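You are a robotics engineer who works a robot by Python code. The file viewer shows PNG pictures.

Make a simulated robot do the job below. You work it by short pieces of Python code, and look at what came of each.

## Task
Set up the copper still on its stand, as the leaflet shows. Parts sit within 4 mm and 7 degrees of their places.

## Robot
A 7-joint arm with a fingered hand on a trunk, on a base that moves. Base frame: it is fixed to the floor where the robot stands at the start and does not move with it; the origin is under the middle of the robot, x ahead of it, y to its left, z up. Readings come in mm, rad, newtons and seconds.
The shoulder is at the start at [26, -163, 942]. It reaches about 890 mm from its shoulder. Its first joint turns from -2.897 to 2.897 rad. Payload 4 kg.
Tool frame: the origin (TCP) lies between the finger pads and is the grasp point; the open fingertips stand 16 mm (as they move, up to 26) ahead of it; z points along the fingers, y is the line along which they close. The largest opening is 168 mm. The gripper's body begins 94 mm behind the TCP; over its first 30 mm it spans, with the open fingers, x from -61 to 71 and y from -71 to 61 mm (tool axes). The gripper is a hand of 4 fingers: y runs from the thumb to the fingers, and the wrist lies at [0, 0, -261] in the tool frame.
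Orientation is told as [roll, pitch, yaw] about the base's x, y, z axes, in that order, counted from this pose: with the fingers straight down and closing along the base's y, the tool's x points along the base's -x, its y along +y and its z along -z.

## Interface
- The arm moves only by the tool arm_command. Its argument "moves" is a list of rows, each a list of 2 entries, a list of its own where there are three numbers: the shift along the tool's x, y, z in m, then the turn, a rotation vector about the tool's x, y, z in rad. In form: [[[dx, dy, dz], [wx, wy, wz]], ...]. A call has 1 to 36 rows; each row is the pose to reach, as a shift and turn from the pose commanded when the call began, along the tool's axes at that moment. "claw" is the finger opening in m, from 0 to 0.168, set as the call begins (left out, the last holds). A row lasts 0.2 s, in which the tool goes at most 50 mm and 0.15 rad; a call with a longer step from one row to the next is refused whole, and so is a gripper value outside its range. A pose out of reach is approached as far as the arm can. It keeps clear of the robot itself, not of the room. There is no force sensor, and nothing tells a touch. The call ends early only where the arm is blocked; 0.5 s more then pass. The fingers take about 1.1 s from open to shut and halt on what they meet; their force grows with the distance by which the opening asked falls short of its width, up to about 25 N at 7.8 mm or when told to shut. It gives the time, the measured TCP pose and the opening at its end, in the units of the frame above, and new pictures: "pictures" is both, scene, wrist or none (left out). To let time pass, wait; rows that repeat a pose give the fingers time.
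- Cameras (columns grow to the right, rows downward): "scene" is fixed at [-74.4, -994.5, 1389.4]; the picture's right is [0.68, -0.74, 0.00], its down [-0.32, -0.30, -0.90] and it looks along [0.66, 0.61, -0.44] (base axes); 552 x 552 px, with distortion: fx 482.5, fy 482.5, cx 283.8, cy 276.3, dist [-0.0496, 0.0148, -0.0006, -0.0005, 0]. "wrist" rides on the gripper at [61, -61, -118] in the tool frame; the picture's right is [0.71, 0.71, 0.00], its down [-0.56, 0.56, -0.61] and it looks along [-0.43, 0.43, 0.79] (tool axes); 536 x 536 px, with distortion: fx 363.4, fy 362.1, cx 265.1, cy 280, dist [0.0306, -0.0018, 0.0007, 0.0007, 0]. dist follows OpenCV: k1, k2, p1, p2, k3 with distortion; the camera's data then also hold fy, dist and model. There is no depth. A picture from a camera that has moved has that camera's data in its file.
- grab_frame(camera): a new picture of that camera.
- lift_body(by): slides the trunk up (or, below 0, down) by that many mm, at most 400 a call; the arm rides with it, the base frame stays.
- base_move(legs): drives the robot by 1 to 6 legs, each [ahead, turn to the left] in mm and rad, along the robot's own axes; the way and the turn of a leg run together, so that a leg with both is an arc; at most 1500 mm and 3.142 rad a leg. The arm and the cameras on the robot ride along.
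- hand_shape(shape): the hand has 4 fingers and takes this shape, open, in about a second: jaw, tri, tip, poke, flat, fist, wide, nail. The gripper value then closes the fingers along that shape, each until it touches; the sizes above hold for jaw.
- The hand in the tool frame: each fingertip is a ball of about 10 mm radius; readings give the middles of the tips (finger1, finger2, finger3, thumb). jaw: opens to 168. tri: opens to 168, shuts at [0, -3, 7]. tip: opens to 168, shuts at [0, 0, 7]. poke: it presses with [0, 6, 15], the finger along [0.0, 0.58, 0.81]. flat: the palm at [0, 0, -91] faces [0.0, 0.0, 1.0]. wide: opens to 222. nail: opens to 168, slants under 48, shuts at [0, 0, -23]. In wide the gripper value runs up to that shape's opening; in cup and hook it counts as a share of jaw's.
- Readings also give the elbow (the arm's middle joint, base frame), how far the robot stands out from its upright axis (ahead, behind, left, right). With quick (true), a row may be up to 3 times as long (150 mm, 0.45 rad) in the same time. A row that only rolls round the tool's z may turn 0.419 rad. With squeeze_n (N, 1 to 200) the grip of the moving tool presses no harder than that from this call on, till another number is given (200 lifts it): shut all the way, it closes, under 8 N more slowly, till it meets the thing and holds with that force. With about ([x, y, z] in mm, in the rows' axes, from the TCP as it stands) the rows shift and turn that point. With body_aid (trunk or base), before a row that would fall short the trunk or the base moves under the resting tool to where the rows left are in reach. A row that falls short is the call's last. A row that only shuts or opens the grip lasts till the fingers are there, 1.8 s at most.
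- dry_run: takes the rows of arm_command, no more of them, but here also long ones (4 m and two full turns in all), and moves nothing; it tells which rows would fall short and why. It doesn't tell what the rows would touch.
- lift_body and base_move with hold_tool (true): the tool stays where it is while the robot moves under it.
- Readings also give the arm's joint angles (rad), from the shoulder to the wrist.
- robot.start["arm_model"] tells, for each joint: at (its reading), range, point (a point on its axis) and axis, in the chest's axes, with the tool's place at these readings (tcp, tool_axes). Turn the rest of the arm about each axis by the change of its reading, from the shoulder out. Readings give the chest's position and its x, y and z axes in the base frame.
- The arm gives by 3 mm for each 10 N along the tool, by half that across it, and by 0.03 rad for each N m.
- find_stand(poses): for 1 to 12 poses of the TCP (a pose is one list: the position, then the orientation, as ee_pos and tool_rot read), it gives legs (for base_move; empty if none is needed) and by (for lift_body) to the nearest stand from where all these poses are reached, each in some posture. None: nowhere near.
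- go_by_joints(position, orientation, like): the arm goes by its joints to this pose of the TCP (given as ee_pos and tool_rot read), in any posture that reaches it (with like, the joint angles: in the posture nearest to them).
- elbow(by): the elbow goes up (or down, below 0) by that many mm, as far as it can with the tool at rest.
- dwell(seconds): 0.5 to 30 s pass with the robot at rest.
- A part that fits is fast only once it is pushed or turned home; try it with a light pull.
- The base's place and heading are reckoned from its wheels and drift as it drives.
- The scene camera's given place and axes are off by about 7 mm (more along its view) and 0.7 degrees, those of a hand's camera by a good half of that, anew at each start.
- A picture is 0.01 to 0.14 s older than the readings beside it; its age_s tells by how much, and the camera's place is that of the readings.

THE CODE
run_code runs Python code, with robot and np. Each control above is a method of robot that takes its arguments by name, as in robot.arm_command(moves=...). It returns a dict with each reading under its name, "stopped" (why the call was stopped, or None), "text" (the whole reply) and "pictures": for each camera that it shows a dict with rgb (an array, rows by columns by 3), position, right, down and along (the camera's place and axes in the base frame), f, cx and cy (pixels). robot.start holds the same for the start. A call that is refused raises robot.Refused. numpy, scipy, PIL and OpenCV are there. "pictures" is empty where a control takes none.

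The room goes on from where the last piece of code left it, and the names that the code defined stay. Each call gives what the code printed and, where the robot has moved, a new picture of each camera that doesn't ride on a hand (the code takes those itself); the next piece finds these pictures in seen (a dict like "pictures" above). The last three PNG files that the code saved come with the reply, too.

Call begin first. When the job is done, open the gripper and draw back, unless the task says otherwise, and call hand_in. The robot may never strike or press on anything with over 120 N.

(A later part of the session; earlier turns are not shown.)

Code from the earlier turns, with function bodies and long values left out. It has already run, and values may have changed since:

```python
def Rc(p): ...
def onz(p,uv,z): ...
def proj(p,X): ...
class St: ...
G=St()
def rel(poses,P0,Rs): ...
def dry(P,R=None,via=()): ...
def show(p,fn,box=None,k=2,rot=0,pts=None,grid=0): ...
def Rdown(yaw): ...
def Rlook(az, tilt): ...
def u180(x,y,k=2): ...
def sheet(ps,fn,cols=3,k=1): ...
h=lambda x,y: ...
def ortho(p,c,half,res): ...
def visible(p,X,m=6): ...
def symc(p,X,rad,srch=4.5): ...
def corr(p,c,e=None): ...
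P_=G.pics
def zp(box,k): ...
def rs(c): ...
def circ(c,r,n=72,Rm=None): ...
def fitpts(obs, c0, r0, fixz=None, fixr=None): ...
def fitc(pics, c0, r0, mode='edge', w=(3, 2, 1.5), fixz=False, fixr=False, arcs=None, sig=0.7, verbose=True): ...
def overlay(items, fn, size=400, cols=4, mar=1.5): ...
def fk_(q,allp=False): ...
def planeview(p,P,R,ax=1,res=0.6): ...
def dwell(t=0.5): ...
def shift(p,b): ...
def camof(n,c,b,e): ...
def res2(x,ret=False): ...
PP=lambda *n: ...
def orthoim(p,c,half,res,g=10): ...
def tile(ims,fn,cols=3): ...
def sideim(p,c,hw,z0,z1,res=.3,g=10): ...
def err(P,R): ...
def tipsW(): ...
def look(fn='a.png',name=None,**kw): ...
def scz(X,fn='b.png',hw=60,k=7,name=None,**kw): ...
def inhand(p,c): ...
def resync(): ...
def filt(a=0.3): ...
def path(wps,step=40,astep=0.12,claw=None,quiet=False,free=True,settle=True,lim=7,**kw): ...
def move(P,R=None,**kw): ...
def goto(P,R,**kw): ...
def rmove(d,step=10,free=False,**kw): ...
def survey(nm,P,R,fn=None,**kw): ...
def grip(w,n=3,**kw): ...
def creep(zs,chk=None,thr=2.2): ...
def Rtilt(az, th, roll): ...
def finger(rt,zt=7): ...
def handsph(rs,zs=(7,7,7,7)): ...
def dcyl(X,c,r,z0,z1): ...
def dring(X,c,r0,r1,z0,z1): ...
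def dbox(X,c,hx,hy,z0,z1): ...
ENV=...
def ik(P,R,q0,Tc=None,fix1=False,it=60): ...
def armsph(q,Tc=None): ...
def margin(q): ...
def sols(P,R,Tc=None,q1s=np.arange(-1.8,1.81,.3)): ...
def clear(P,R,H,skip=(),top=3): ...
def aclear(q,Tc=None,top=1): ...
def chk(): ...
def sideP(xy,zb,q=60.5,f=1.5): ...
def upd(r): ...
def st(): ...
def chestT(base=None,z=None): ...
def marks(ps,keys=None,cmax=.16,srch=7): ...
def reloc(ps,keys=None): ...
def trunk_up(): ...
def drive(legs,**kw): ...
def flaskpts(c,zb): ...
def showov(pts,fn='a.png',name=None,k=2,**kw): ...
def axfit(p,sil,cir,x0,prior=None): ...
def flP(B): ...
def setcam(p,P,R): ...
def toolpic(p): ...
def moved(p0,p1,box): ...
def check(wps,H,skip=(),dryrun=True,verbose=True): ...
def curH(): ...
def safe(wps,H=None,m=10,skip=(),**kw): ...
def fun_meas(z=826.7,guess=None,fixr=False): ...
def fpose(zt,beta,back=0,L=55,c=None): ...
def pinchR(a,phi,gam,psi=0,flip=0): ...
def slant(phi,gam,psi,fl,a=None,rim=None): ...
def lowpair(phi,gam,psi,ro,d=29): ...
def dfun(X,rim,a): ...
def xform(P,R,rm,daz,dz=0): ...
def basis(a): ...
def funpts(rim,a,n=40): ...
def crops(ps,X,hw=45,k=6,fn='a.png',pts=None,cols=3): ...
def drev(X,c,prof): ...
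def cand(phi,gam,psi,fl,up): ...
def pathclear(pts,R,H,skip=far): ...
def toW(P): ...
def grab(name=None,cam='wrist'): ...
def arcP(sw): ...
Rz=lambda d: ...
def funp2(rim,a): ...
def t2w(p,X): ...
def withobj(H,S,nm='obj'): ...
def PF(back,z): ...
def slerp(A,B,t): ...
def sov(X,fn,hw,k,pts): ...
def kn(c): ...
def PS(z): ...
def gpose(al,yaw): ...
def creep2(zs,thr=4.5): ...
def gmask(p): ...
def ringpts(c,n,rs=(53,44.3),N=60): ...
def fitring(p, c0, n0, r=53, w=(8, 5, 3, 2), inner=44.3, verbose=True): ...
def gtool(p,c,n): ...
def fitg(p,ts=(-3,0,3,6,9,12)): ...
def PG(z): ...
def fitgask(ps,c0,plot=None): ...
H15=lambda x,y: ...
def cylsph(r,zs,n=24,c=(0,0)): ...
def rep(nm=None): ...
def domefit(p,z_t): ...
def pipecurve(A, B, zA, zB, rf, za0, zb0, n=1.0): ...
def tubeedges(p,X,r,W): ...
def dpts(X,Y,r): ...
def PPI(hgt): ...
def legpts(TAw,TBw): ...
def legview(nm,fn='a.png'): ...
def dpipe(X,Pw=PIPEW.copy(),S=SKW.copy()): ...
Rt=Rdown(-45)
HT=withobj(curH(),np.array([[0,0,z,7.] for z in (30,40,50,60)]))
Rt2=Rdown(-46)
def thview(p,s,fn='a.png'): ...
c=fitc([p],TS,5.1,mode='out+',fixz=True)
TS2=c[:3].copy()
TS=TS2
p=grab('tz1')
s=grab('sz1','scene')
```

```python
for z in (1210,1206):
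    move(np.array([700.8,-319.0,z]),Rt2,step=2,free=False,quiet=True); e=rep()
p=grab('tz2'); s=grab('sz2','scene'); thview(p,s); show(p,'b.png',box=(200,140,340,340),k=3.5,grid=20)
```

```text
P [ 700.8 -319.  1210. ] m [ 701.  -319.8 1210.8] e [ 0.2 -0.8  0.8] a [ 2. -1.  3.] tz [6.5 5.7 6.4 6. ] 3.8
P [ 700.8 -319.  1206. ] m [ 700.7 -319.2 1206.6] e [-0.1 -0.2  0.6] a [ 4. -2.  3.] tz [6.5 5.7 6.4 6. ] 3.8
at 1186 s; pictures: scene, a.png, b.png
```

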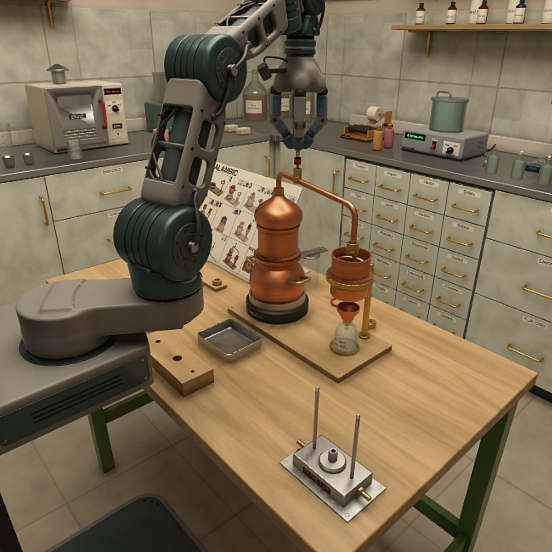

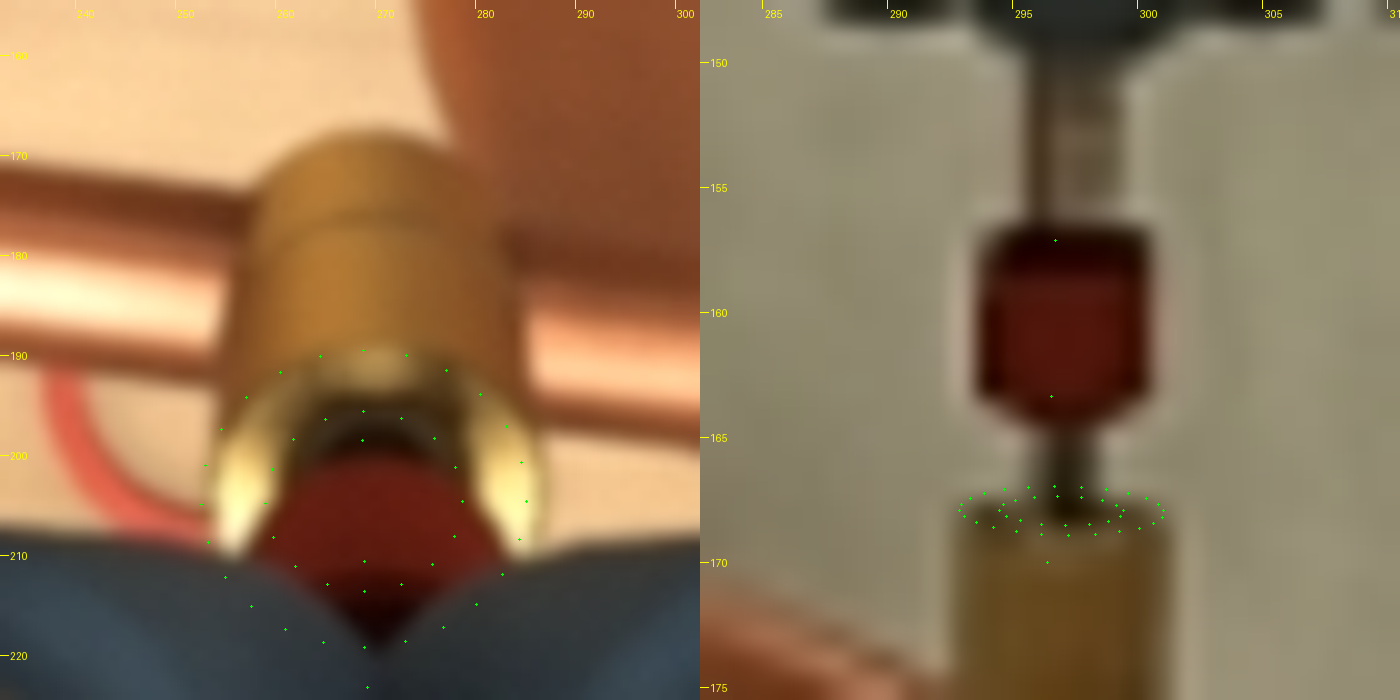

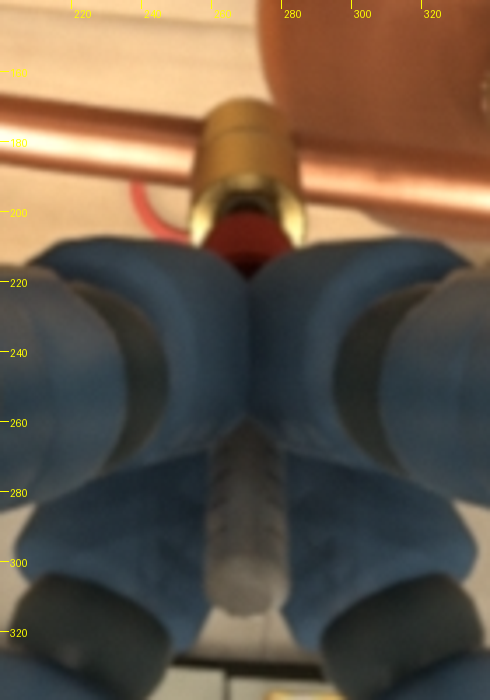

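```python
for z in (1202,1199,1197,1195.5):
    move(np.array([700.9,-319.0,z]),Rt2,step=2,free=False,quiet=True); e=rep()
    if e[2]>1.6: break
p=grab('tz3'); s=grab('sz3','scene'); thview(p,s); show(p,'b.png',box=(200,140,340,340),k=3.5,grid=20)
```

```text
P [ 700.9 -319.  1202. ] m [ 701.  -318.5 1203.5] e [0.1 0.5 1.5] a [ 2. -4.  3.] tz [6.5 5.7 6.4 6. ] 3.9
P [ 700.9 -319.  1199. ] m [ 699.6 -320.  1202.3] e [-1.3 -1.   3.3] a [ 2. -2.  1.] tz [6.5 5.7 6.4 6.8] 4.4
at 1189 s; pictures: scene, a.png, b.png
```

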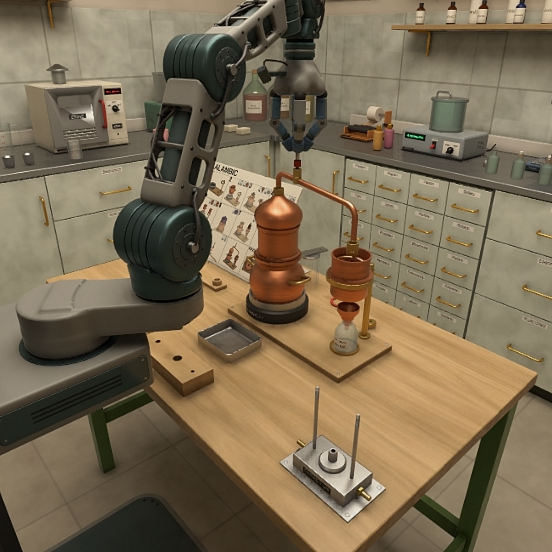

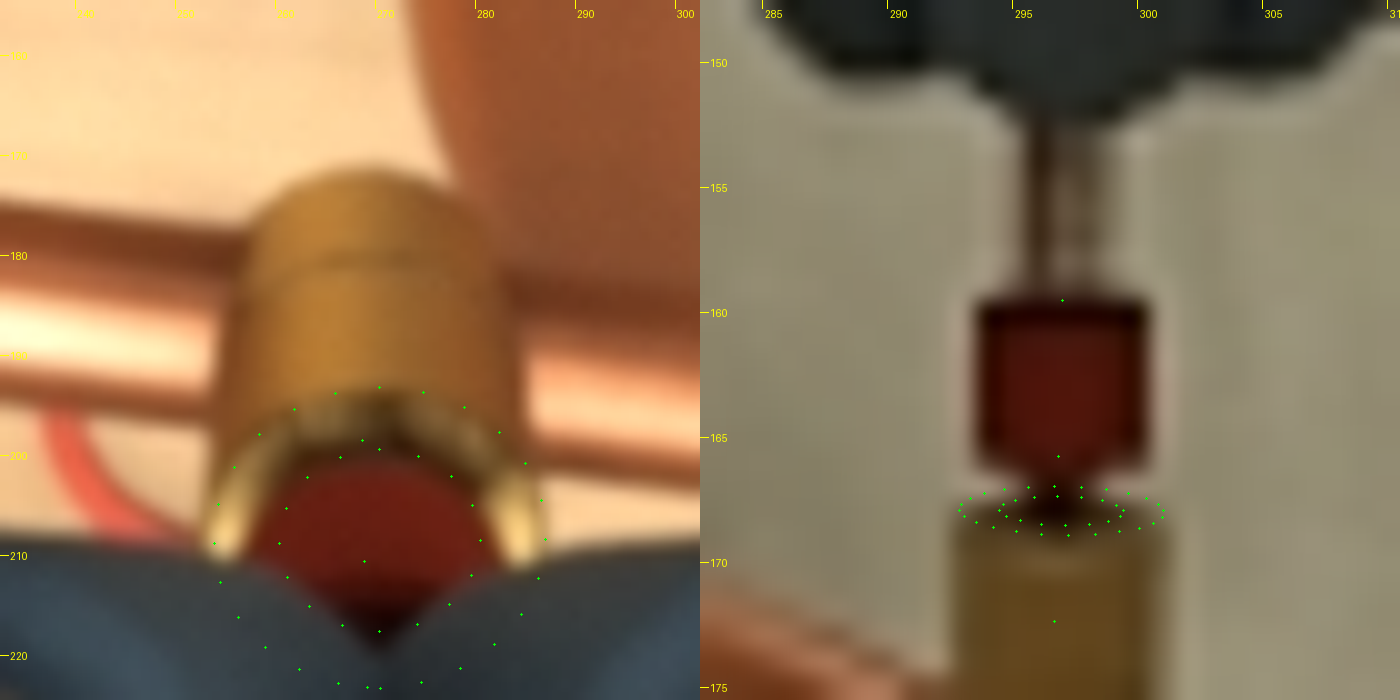

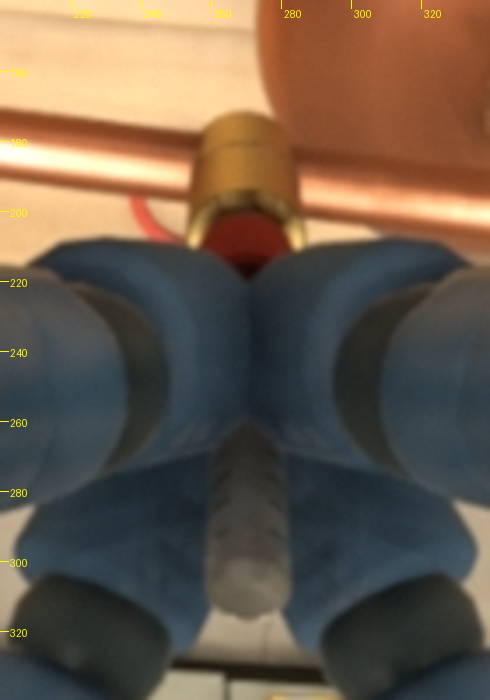

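```python
move(np.array([700.9,-319.0,1201.5]),Rt2,step=2,free=False,quiet=True); e=rep()
def gam(p,g=0.6): 
    q=dict(p); q['rgb']=(255*(p['rgb']/255.)**g).astype(np.uint8); return q
ims=[show(gam(P_['a6']),'/tmp/t.jpg',box=(250,45,300,95),k=9),show(gam(P_['Q1']),'/tmp/t.jpg',box=(358,235,408,285),k=9),show(gam(P_['sk1']),'/tmp/t.jpg',box=(242,180,292,230),k=9),show(gam(P_['n4']),'/tmp/t.jpg',box=(375,275,425,325),k=9),
 show(gam(P_['S54']),'/tmp/t.jpg',box=(180,345,205,382),k=12),show(gam(P_['tx0']),'/tmp/t.jpg',box=(245,175,295,225),k=9)]
tile(ims,'a.png',3)
```

```text
P [ 700.9 -319.  1201.5] m [ 699.5 -320.  1202.6] e [-1.4 -1.   1.1] a [ 3. -1.  2.] tz [6.5 5.7 6.4 6. ] 4.2
at 1190 s; pictures: scene, a.png
```

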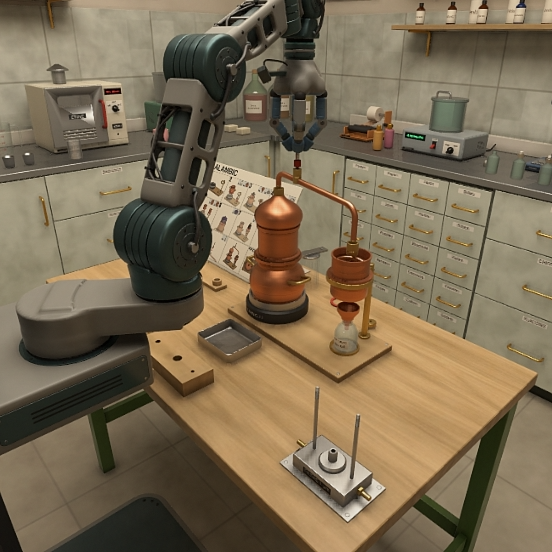

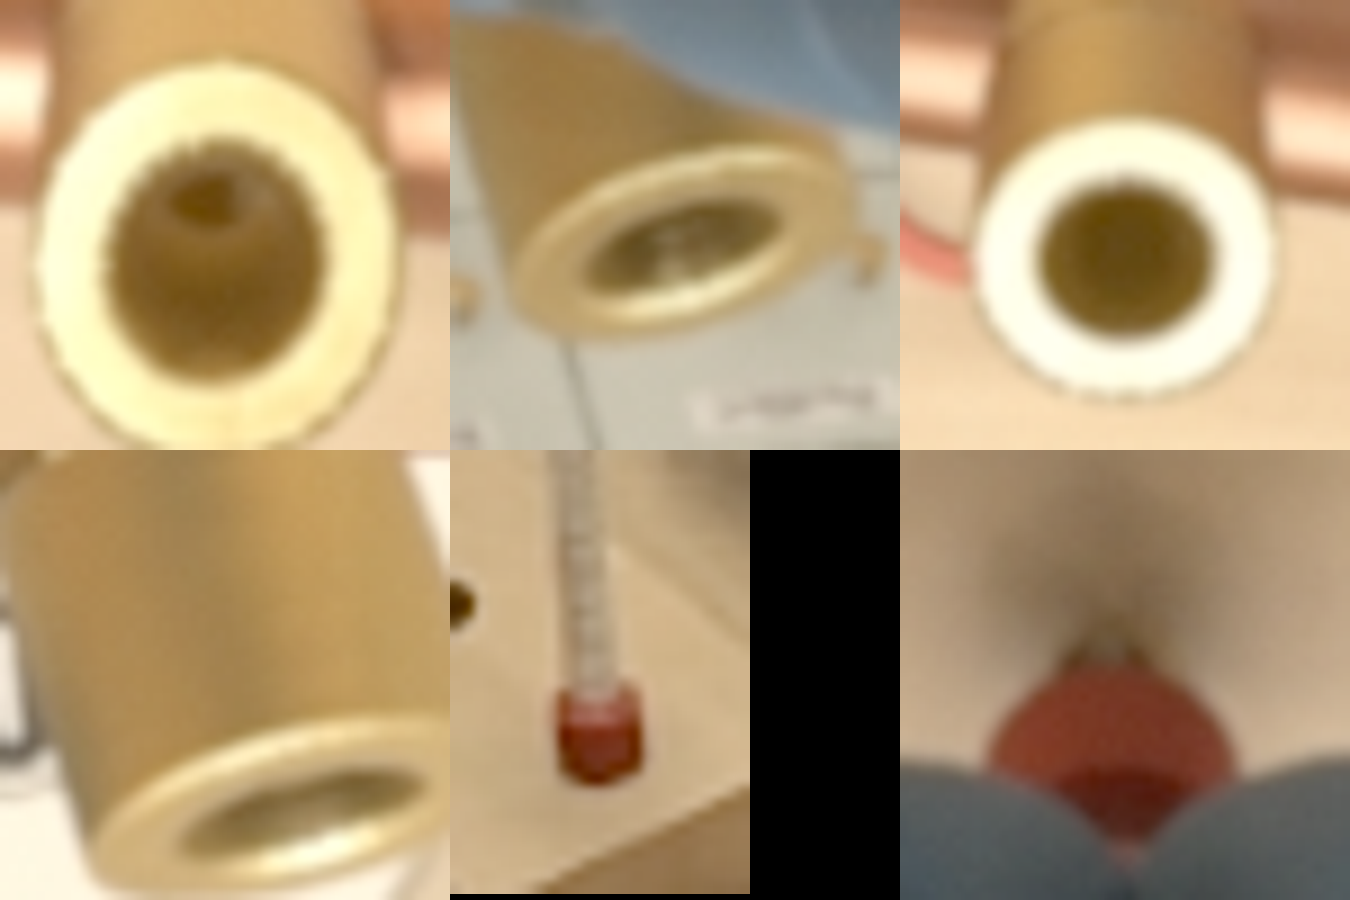

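```python
grip(14,n=3); dwell(); rep()
p=grab('tz4'); s=grab('sz4','scene'); thview(p,s); show(p,'b.png',box=(200,140,340,340),k=3.5,grid=20)
```

```text
gap 14.6 [[15.8, -0.5, 6.2], [-0.1, 15.5, 6.4], [-16.4, 0.8, 6.0], [0.3, -16.7, 6.0]] tcp [701.2, -318.8, 1197.6]
P [ 700.9 -319.  1201.5] m [ 699.6 -320.  1202.3] e [-1.3 -1.   0.8] a [ 1. -0.  2.] tz [6.2 6.4 6.  6. ] 14.6
at 1192 s; pictures: scene, a.png, b.png
```

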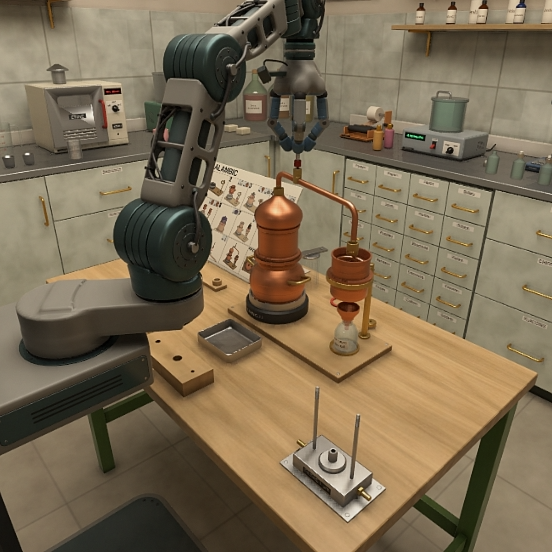

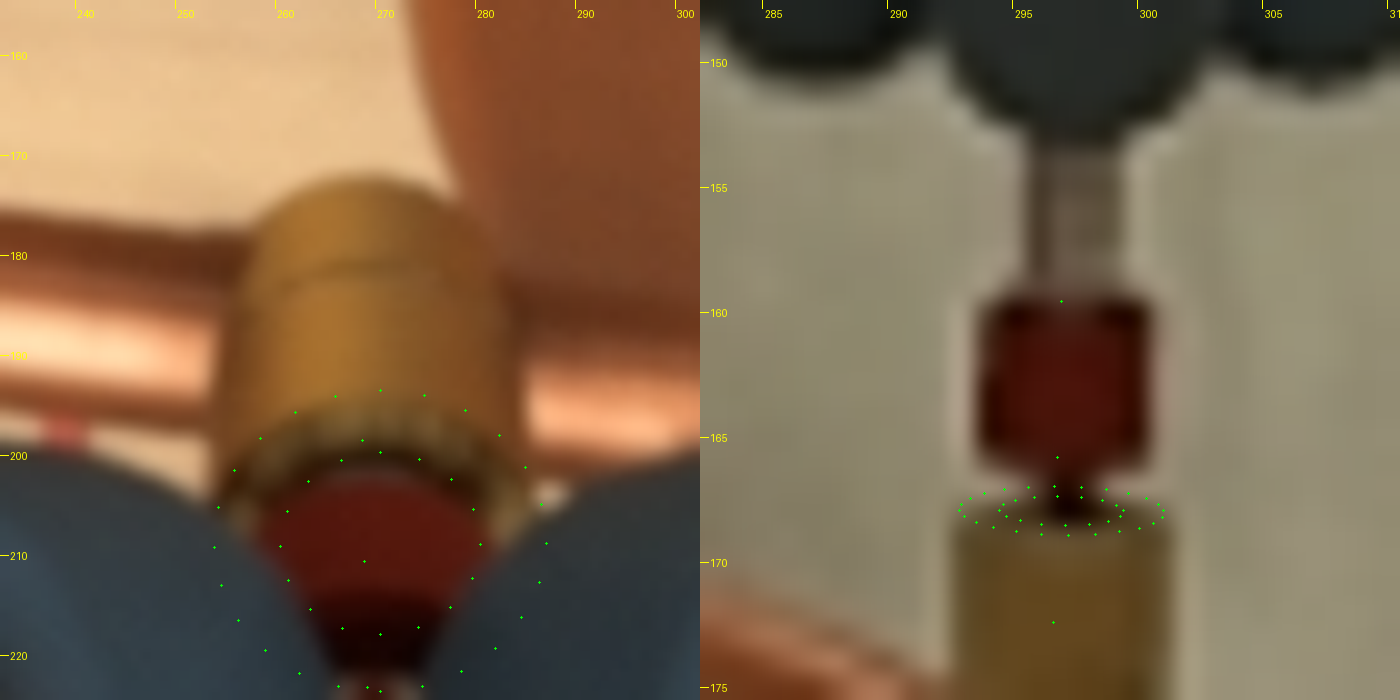

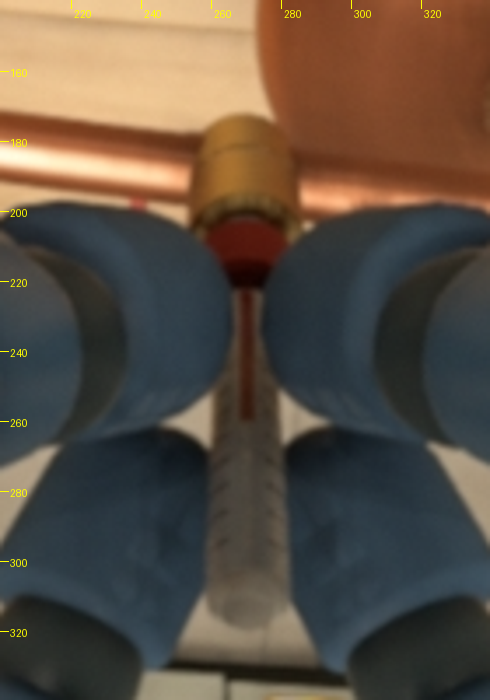

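```python
p=P_['a6']
Xs=onz(p,(273.9,73.9),906.7); print(Xs, p['position'], np.degrees(np.arctan2(np.linalg.norm((Xs-p['position'])[:2]),(p['position']-Xs)[2])))
c=fitc([p],Xs,5.2,mode='out+',fixz=True); Xs=c[:3]
pts=np.concatenate([circ(Xs,5.2,30),circ(Xs-[0,0,10.5],3.0,20)])
pts2=np.concatenate([circ(Xs,5.2,30),circ(Xs-[0,0,16],3.0,20),circ(Xs-[0,0,16],8.8,40)])
def gam2(p,lo,hi):
    q=dict(p); q['rgb']=(255*np.clip((p['rgb'].astype(float)-lo)/(hi-lo),0,1)).astype(np.uint8); return q
q=gam2(p,10,150)
tile([show(q,'/tmp/t.jpg',box=(248,25,303,95),k=10),show(q,'/tmp/t.jpg',box=(248,25,303,95),k=10,pts=proj(p,pts)),show(p,'/tmp/t.jpg',box=(248,25,303,95),k=10,pts=proj(p,pts2))],'a.png',3)
cands=[]
for k,pp in P_.items():
    if k in('tz0','tz1','tz2','tz3','tz4'): continue
    if visible(pp,Xs,0):
        d=pp['position']-Xs; cands.append((round(np.degrees(np.arctan2(np.hypot(*d[:2]),d[2]))),round(np.linalg.norm(d)),k))
print(sorted(cands)[:10])
```

```text
[717.1  126.81 906.7 ] [ 658.14  126.77 1079.53] 18.835383626516286
circle [717.13 126.6  906.7    5.38] n [90] mad 0.21
[(19, 183, 'a6'), (29, 237, 'n1'), (41, 278, 'i0'), (44, 260, 'n0'), (45, 293, 'n2'), (45, 318, 'a2'), (51, 279, 'i2'), (52, 663, 'sk2'), (53, 602, 'p2'), (58, 375, 'b1')]
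at 1192 s; pictures: a.png
```

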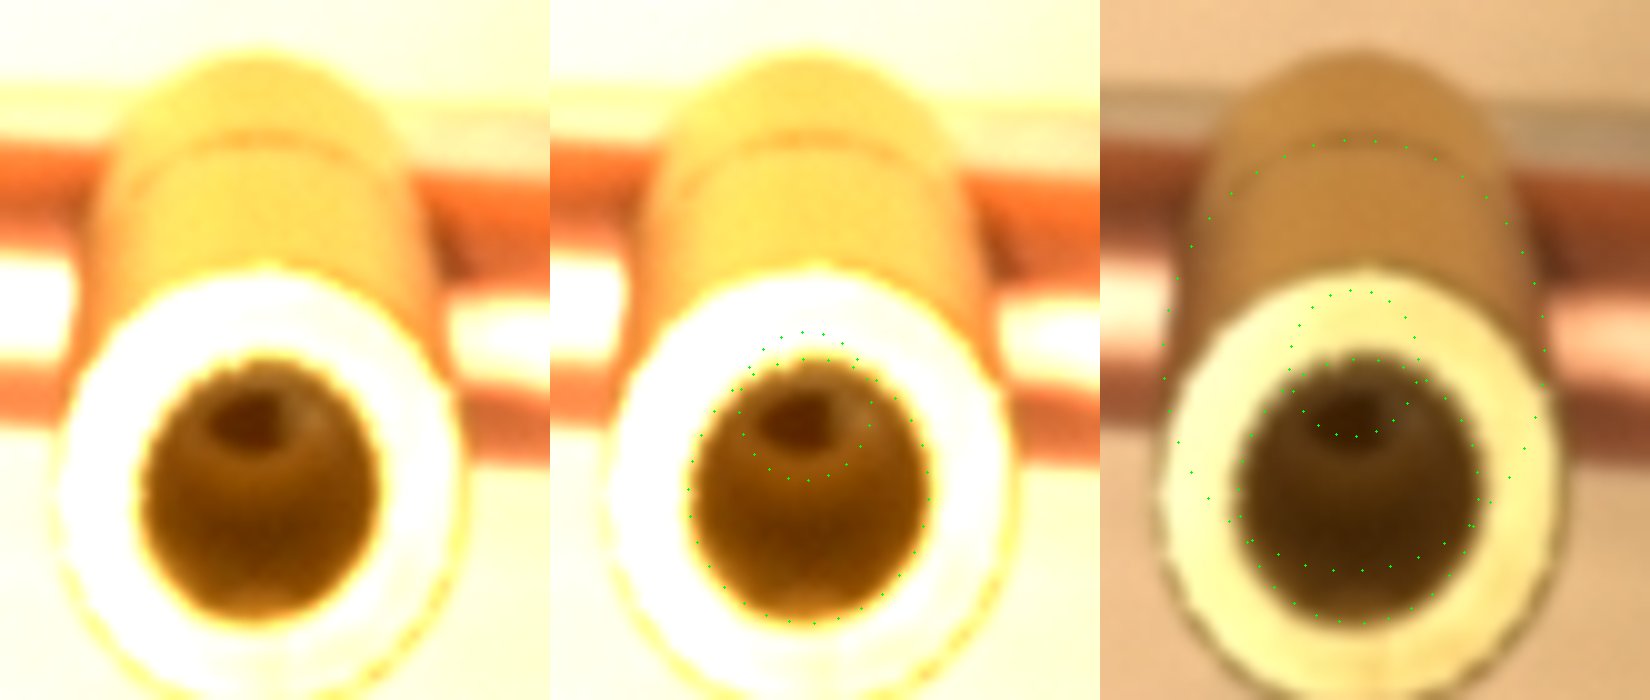

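```python
grip(40); dwell(); p=grab('tz5'); s=grab('sz5','scene')
grip(130); dwell(); p2=grab('tz6')
ENV['thermo']=lambda X,c=TS.copy(): dcyl(X,c[:2],7.5,1146,1224)
u,v=proj(s,TS+[0,0,30])[0].astype(int)
tile([show(p,'/tmp/t.jpg',box=(200,160,340,340),k=4),show(p2,'/tmp/t.jpg',box=(200,160,340,340),k=4),show(grab('sz6','scene'),'/tmp/t.jpg',box=(u-23,v-30,u+23,v+30),k=12)],'a.png',3)
w=[((600,-319,1205),Rt2),((600,-319,1150),Rtilt(-1,35,45))]
print(check(w,curH()))
```

```text
gap 40.6 [[28.8, -0.3, 5.8], [0.0, 29.2, 7.5], [-28.8, -0.2, 6.3], [-0.1, -28.4, 5.8]] tcp [701.2, -318.8, 1197.6]
gap 130.9 [[73.7, 0.3, 6.6], [-0.2, 74.3, 7.3], [-74.3, 0.2, 6.7], [-0.1, -73.8, 6.7]] tcp [701.2, -318.8, 1197.6]
[ 600 -319 1205] [(33.0, 'thermo', 'f1'), (49.8, 'pipe2', 'f1')]
[ 600 -319 1150] [(52.1, 'thermo', 'f1'), (62.3, 'pipe2', 'f1')]
every row is in reach
33.0
at 1196 s; pictures: scene, a.png
```

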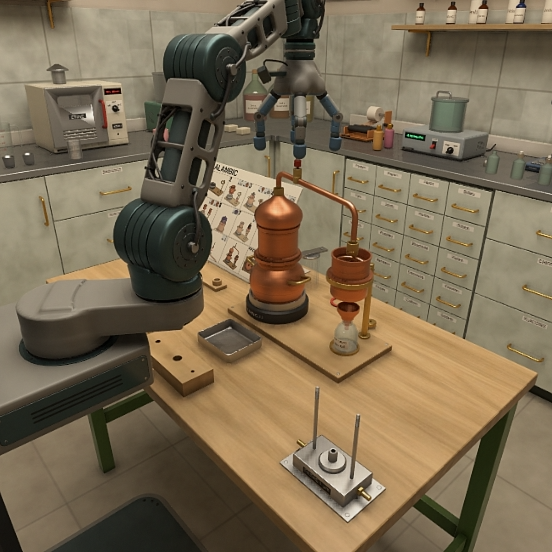

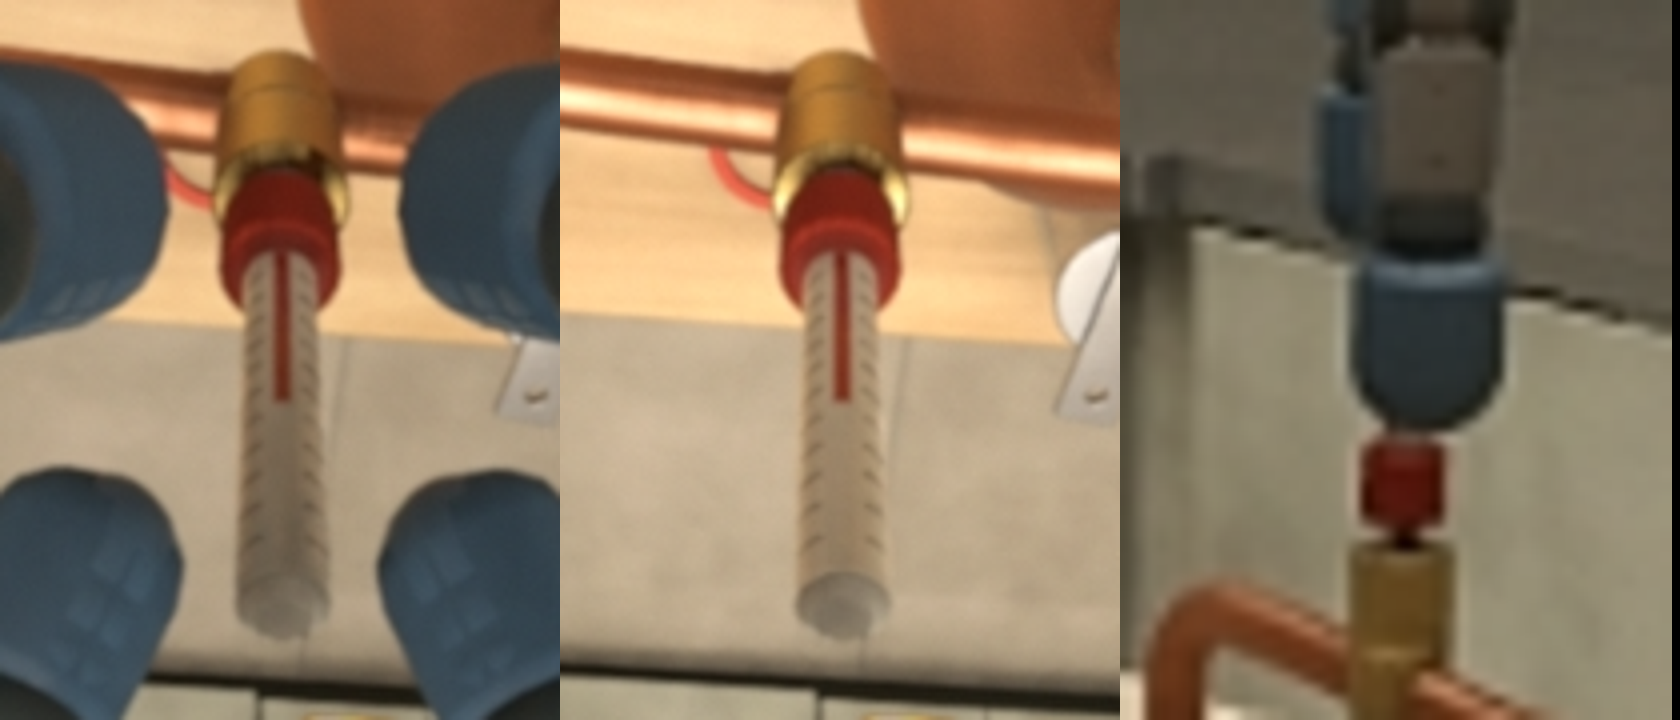

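```python
safe([((600,-319,1205),Rt2),((600,-319,1160),Rtilt(-1,45,45))],m=25,step=25)
w=[((650,-319,1140),Rtilt(-1,45,45))]
print(check(w,curH()))
safe(w,m=20,step=20)
p=grab('side0'); print(p['position'])
u,v=proj(p,TS+[0,0,10])[0].astype(int)
show(p,'a.png',box=(u-45,v-45,u+45,v+45),k=10,grid=10,rot=0); show(p,'b.png',k=2,rot=180)
```

```text
t 1199.8 pos [ 601.2 -318.3 1159.2] rot [ 0.62 -0.53 -0.98] gap 130.9 q [ 0.21  0.11 -1.08  2.51 -0.45  0.92 -0.7 ] base [136.0, -269.3, -0.085] up -2.0
[ 650 -319 1140] [(27.2, 'pipe2', 'f1'), (33.9, 'thermo', 'f1')]
every row is in reach
27.2
t 1201.4 pos [ 650.  -319.6 1141.9] rot [ 0.62 -0.53 -0.98] gap 130.9 q [ 0.06  0.23 -0.87  2.51 -0.33  0.72 -0.82] base [136.0, -269.3, -0.085] up -2.0
[ 507.38 -319.35 1162.03]
at 1201 s; pictures: scene, a.png, b.png
```

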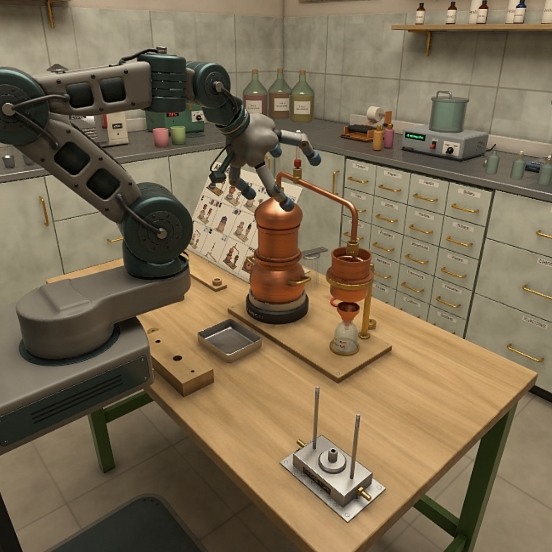

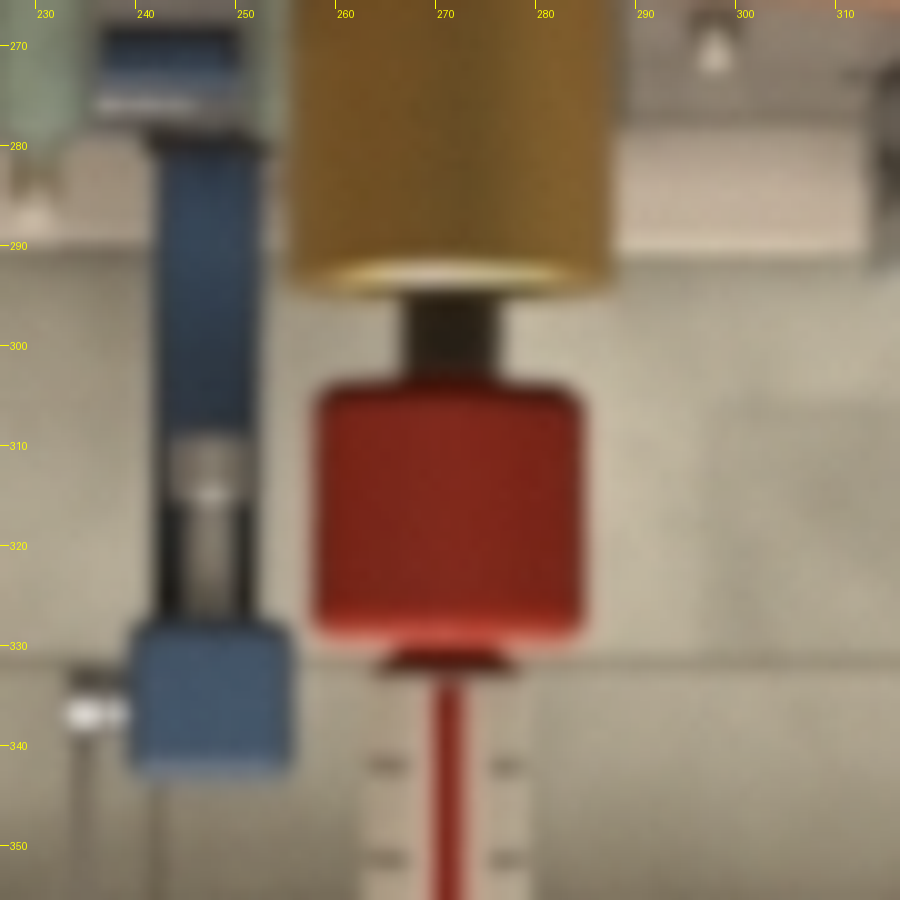

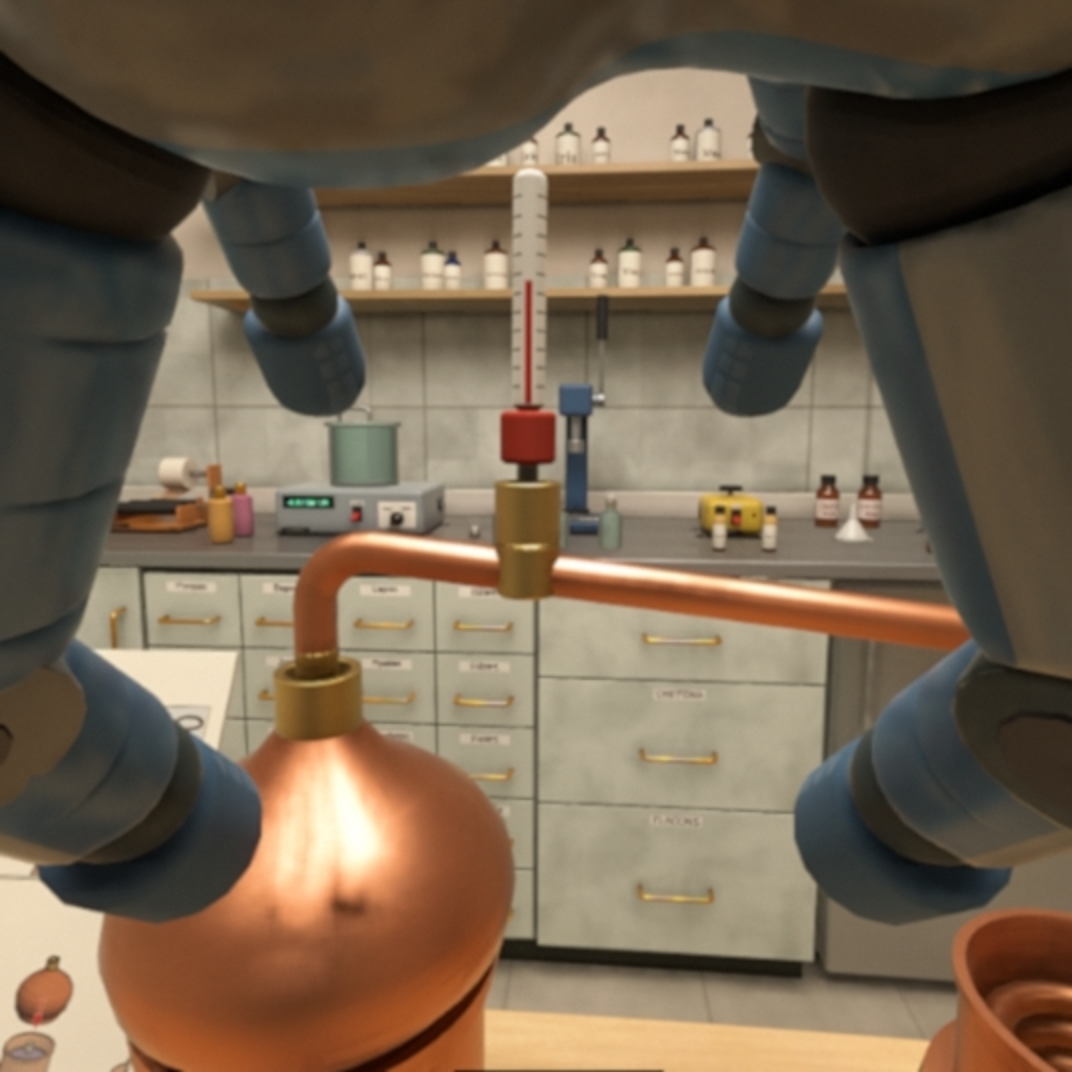

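```python
safe([((600,-319,1160),Rtilt(-1,45,45)),((600,-319,1195),Rt2)],m=20,step=25)
print(check([((701.8,-319.0,1186),Rt2)],curH()))
safe([((701.8,-319.0,1186),Rt2)],m=20,step=20)
grip(36); dwell(); p=grab('ra0')
pts=np.concatenate([circ(TS,8.6,24),circ(TS+[0,0,19.2],7,20),circ(TS+[0,0,77],4,12)])
show(p,'a.png',box=(190,170,350,370),k=4.5,pts=proj(p,pts)); print(inhand(p,TS)); rep()
```

```text
t 1204.7 pos [ 599.2 -318.5 1195.2] rot [-0.    0.   -0.81] gap 130.9 q [ 0.56 -0.84 -0.13  1.55  0.    1.72 -0.56] base [136.0, -269.3, -0.085] up -2.0
[ 702. -319. 1186.] [(33.1, 'thermo', 'f1'), (37.5, 'pipe2', 'f1')]
every row is in reach
33.1
t 1206.8 pos [ 703.5 -318.1 1185. ] rot [-0.    0.   -0.81] gap 130.9 q [ 0.45 -0.64  0.23  1.16  0.    1.75 -0.65] base [136.0, -269.3, -0.085] up -2.0
gap 34.8 [[26.8, 0.1, 7.2], [0.1, 28.1, 7.2], [-28.0, 0.6, 7.4], [-0.1, -26.3, 6.9]] tcp [705.1, -316.9, 1180.2]
[ 0.1  -0.99 39.42]
P [ 702.3 -318.7 1185.7] m [ 703.5 -318.1 1184.9] e [ 1.2  0.7 -0.8] a [-1.  2. -2.] tz [7.2 7.2 7.4 6.9] 34.8
at 1209 s; pictures: scene, a.png
```

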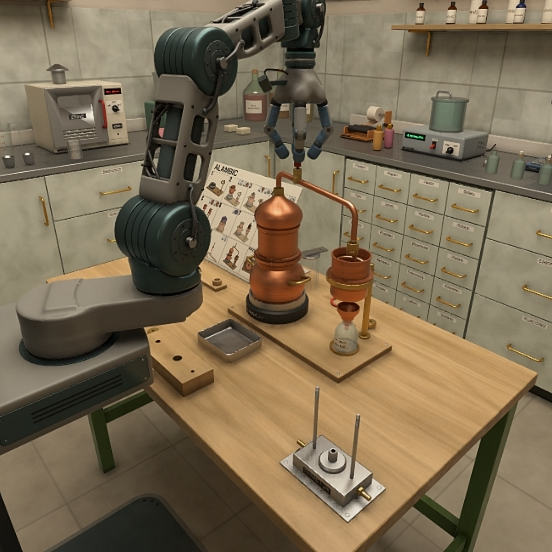

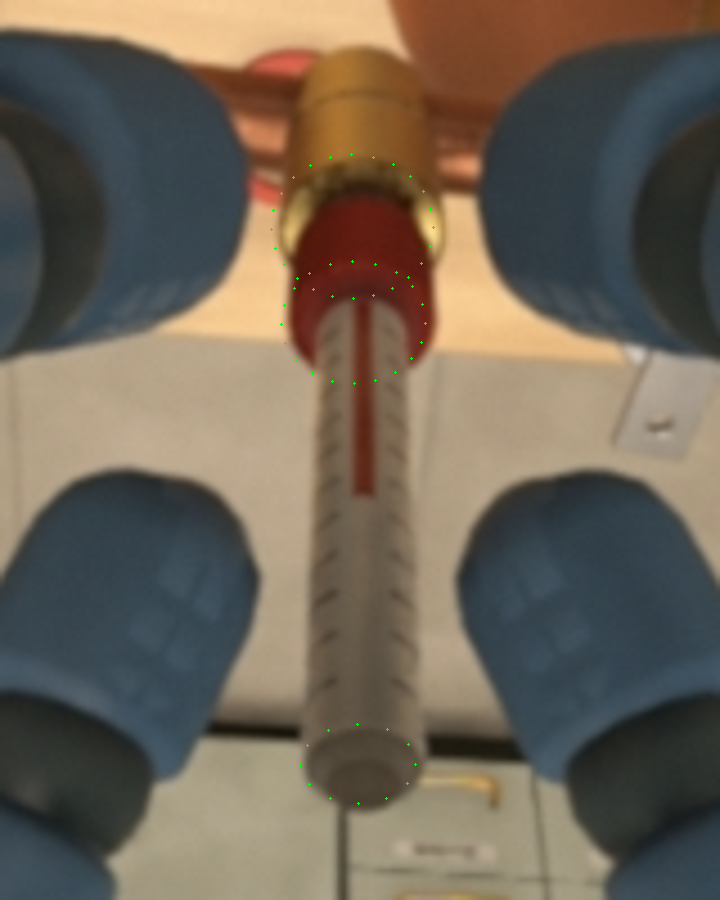

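```python
grip(18,n=2,squeeze_n=15); grip(0,n=4,squeeze_n=15); dwell(); rep()
Pg=G.P.copy(); grab('sb0','scene'); grab('rb0')
for dz in (2,4,6):
    move(Pg+[-0.5,0,-dz],Rt2,step=1,free=False,quiet=True,lim=9); e=rep()
    grab('sb%d'%dz,'scene'); grab('rb%d'%dz)
    if e[2]>4.5: break
ks=[k for k in (0,2,4,6) if 'sb%d'%k in P_]
u,v=proj(P_['sb0'],TS+[0,0,8])[0].astype(int)
tile([show(P_['sb%d'%k],'/tmp/t.jpg',box=(u-12,v-14,u+12,v+14),k=15,grid=5) for k in ks]+[show(P_['rb%d'%k],'/tmp/t.jpg',box=(234,170,306,254),k=5,grid=10) for k in ks],'a.png',len(ks))
```

```text
gap 17.0 [[19.2, 0.5, 6.5], [1.1, 18.6, 6.1], [-17.6, 0.7, 6.5], [-0.1, -18.6, 6.9]] tcp [705.1, -316.9, 1180.2]
gap 1.3 [[11.0, -0.1, 7.1], [-0.4, 11.5, 6.6], [-11.7, 0.3, 7.5], [-0.7, -8.6, 6.4]] tcp [703.8, -318.4, 1179.5]
P [ 702.3 -318.7 1185.7] m [ 702.2 -319.6 1184.2] e [-0.1 -0.8 -1.5] a [-1.  2. -2.] tz [7.1 6.6 7.5 6.4] 1.3
P [ 701.8 -318.7 1183.7] m [ 701.6 -319.3 1185. ] e [-0.2 -0.5  1.3] a [-1.  1. -3.] tz [7.1 6.6 7.5 6.4] 1.4
P [ 701.8 -318.7 1181.7] m [ 700.8 -320.3 1183.8] e [-1.  -1.6  2.1] a [-1.  1. -3.] tz [7.1 6.1 7.5 6.4] 1.3
P [ 701.8 -318.7 1179.7] m [ 702.2 -319.6 1183. ] e [ 0.4 -0.8  3.3] a [-1.  1. -3.] tz [7.1 6.1 7.5 6.4] 1.3
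at 1216 s; pictures: scene, a.png
```

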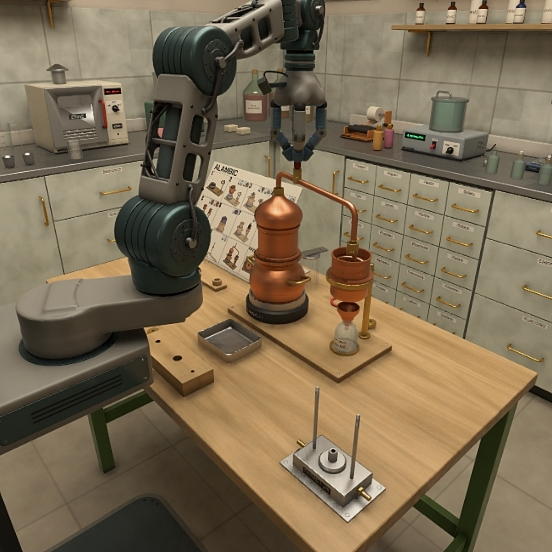

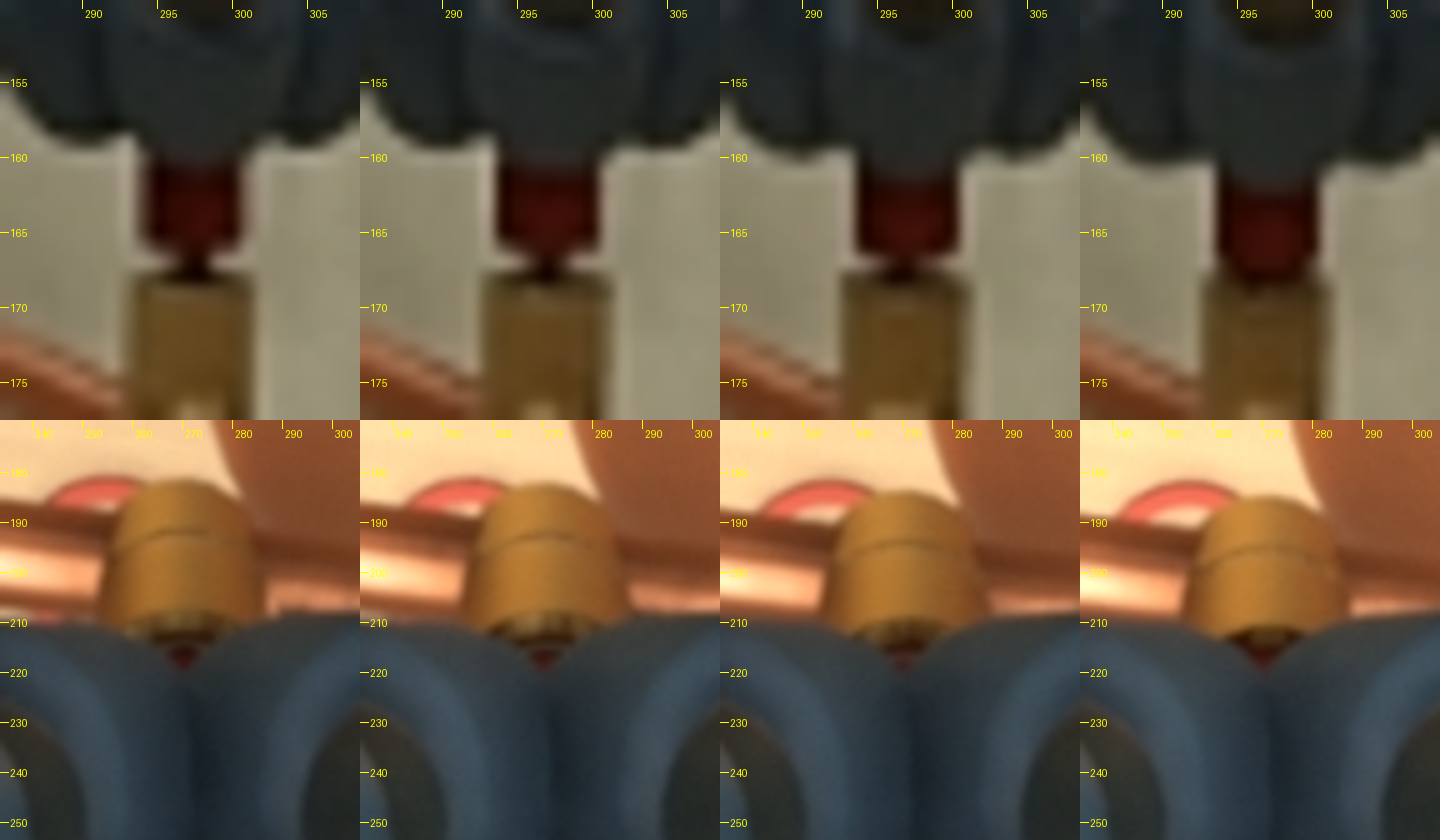

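```python
ks=[6]
for dz in (8,10,12):
    move(Pg+[-0.5,0,-dz],Rt2,step=1,free=False,quiet=True,lim=10); e=rep()
    grab('sb%d'%dz,'scene'); grab('rb%d'%dz); ks.append(dz)
    if e[2]>5.5: break
tile([show(P_['sb%d'%k],'/tmp/t.jpg',box=(u-12,v-14,u+12,v+14),k=15,grid=5) for k in ks]+[show(P_['rb%d'%k],'/tmp/t.jpg',box=(234,170,306,254),k=5,grid=10) for k in ks],'a.png',len(ks))
```

```text
P [ 701.8 -318.7 1177.7] m [ 702.  -319.6 1179.8] e [ 0.2 -0.8  2.1] a [ 1. -0.  0.] tz [5.2 6.1 6.4 6.4] 2.0
P [ 701.8 -318.7 1175.7] m [ 701.7 -318.6 1178.4] e [-0.1  0.2  2.7] a [-0. -1.  0.] tz [5.2 6.1 6.4 6.4] 2.0
P [ 701.8 -318.7 1173.7] m [ 701.5 -318.3 1178. ] e [-0.3  0.5  4.3] a [-0. -1.  0.] tz [5.2 5.3 5.5 6.4] 2.0
at 1220 s; pictures: scene, a.png
```

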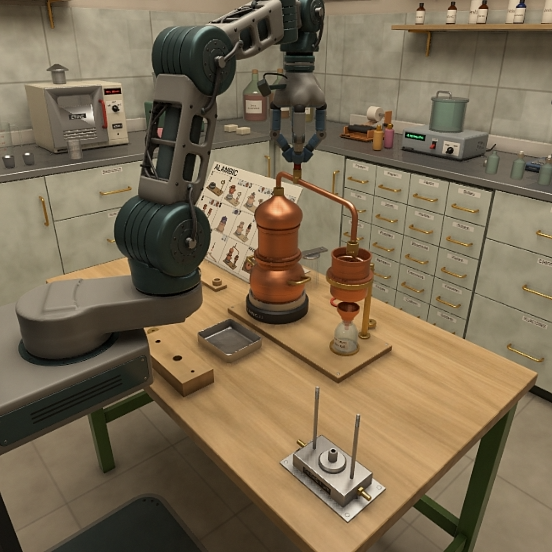

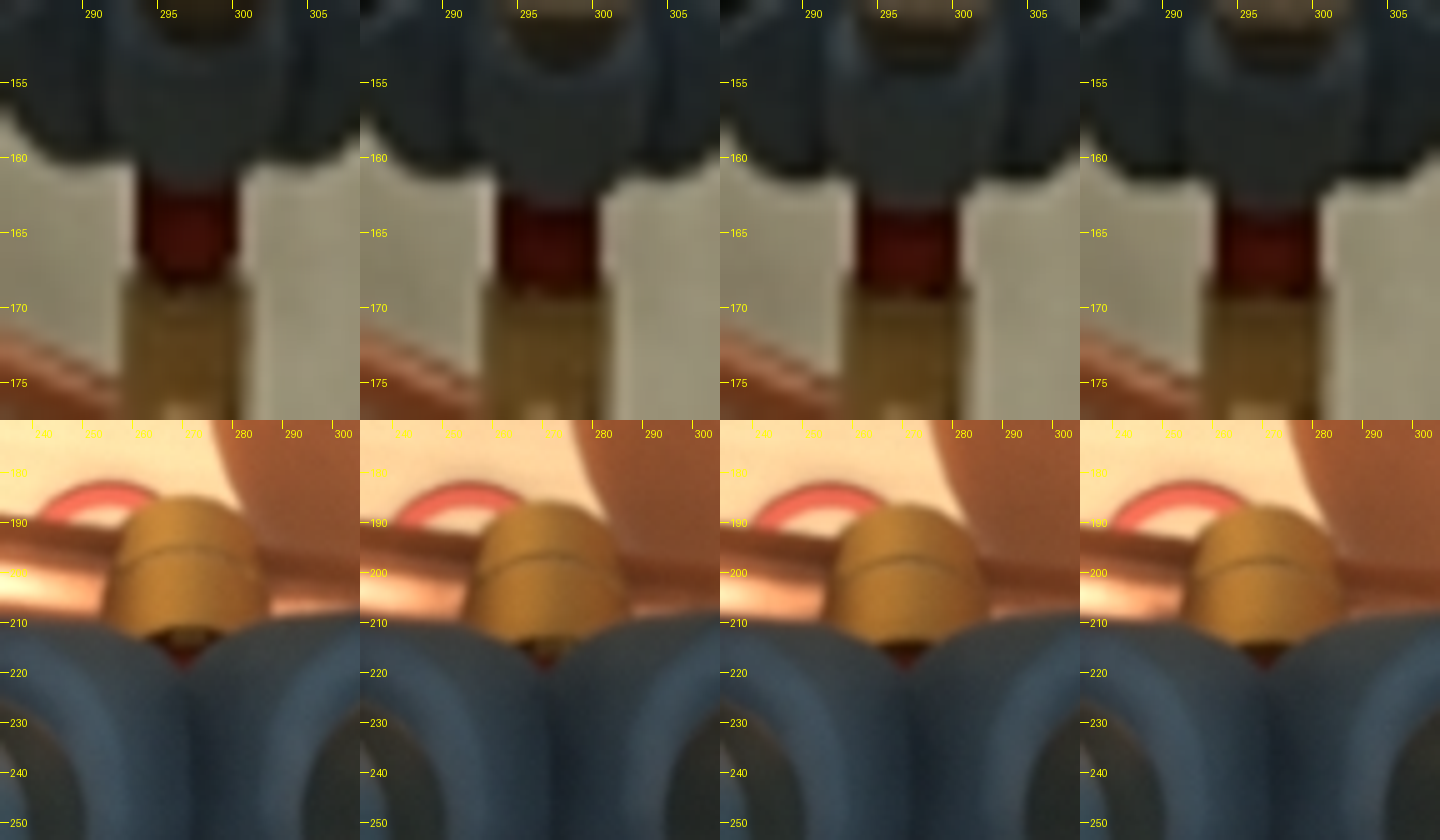

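```python
move(Pg+[-0.5,0,-14.5],Rt2,step=1,free=False,quiet=True,lim=11); e=rep(); grab('sb14','scene')
move(Pg+[-0.5,0,-7],Rt2,step=2,free=False,quiet=True,lim=11); e=rep()
grip(36); dwell(); rep(); grip(130); dwell()
safe([((701.8,-319,1190),Rt2),((600,-319,1195),Rt2),((600,-319,1160),Rtilt(-1,45,45)),((650,-319,1140),Rtilt(-1,45,45))],m=18,step=25)
p=grab('side1'); print(p['position'])
u2,v2=proj(p,TS+[0,0,10])[0].astype(int)
show(p,'a.png',box=(u2-45,v2-45,u2+45,v2+45),k=8,grid=10,rot=0); show(p,'b.png',k=2,rot=180)
```

```text
P [ 701.8 -318.7 1171.2] m [ 701.5 -319.6 1178.3] e [-0.3 -0.8  7.1] a [-1. -4. -1.] tz [6.1 5.3 5.5 6.4] 2.2
P [ 701.8 -318.7 1178.7] m [ 701.3 -320.6 1180.1] e [-0.5 -1.8  1.4] a [ 2. -1. -1.] tz [5.8 6.  5.5 6.4] 2.1
gap 35.5 [[27.7, -0.1, 6.7], [0.1, 28.3, 7.1], [-27.6, 0.4, 6.6], [0.0, -27.7, 6.9]] tcp [702.7, -318.5, 1174.7]
P [ 701.8 -318.7 1178.7] m [ 701.1 -319.7 1179.4] e [-0.7 -0.9  0.7] a [ 1.  1. -1.] tz [6.7 7.1 6.6 6.9] 35.5
gap 128.6 [[74.9, 0.2, 7.3], [-0.4, 73.9, 5.9], [-75.1, 0.0, 6.6], [0.0, -73.8, 7.9]] tcp [702.7, -318.5, 1174.6]
t 1232.0 pos [ 649.  -319.8 1138.6] rot [ 0.62 -0.53 -0.97] gap 128.6 q [ 0.01  0.48 -0.86  2.52 -0.52  0.71 -0.85] base [136.0, -269.3, -0.085] up -2.0
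[ 507.06 -320.51 1160.42]
at 1232 s; pictures: scene, a.png, b.png
```

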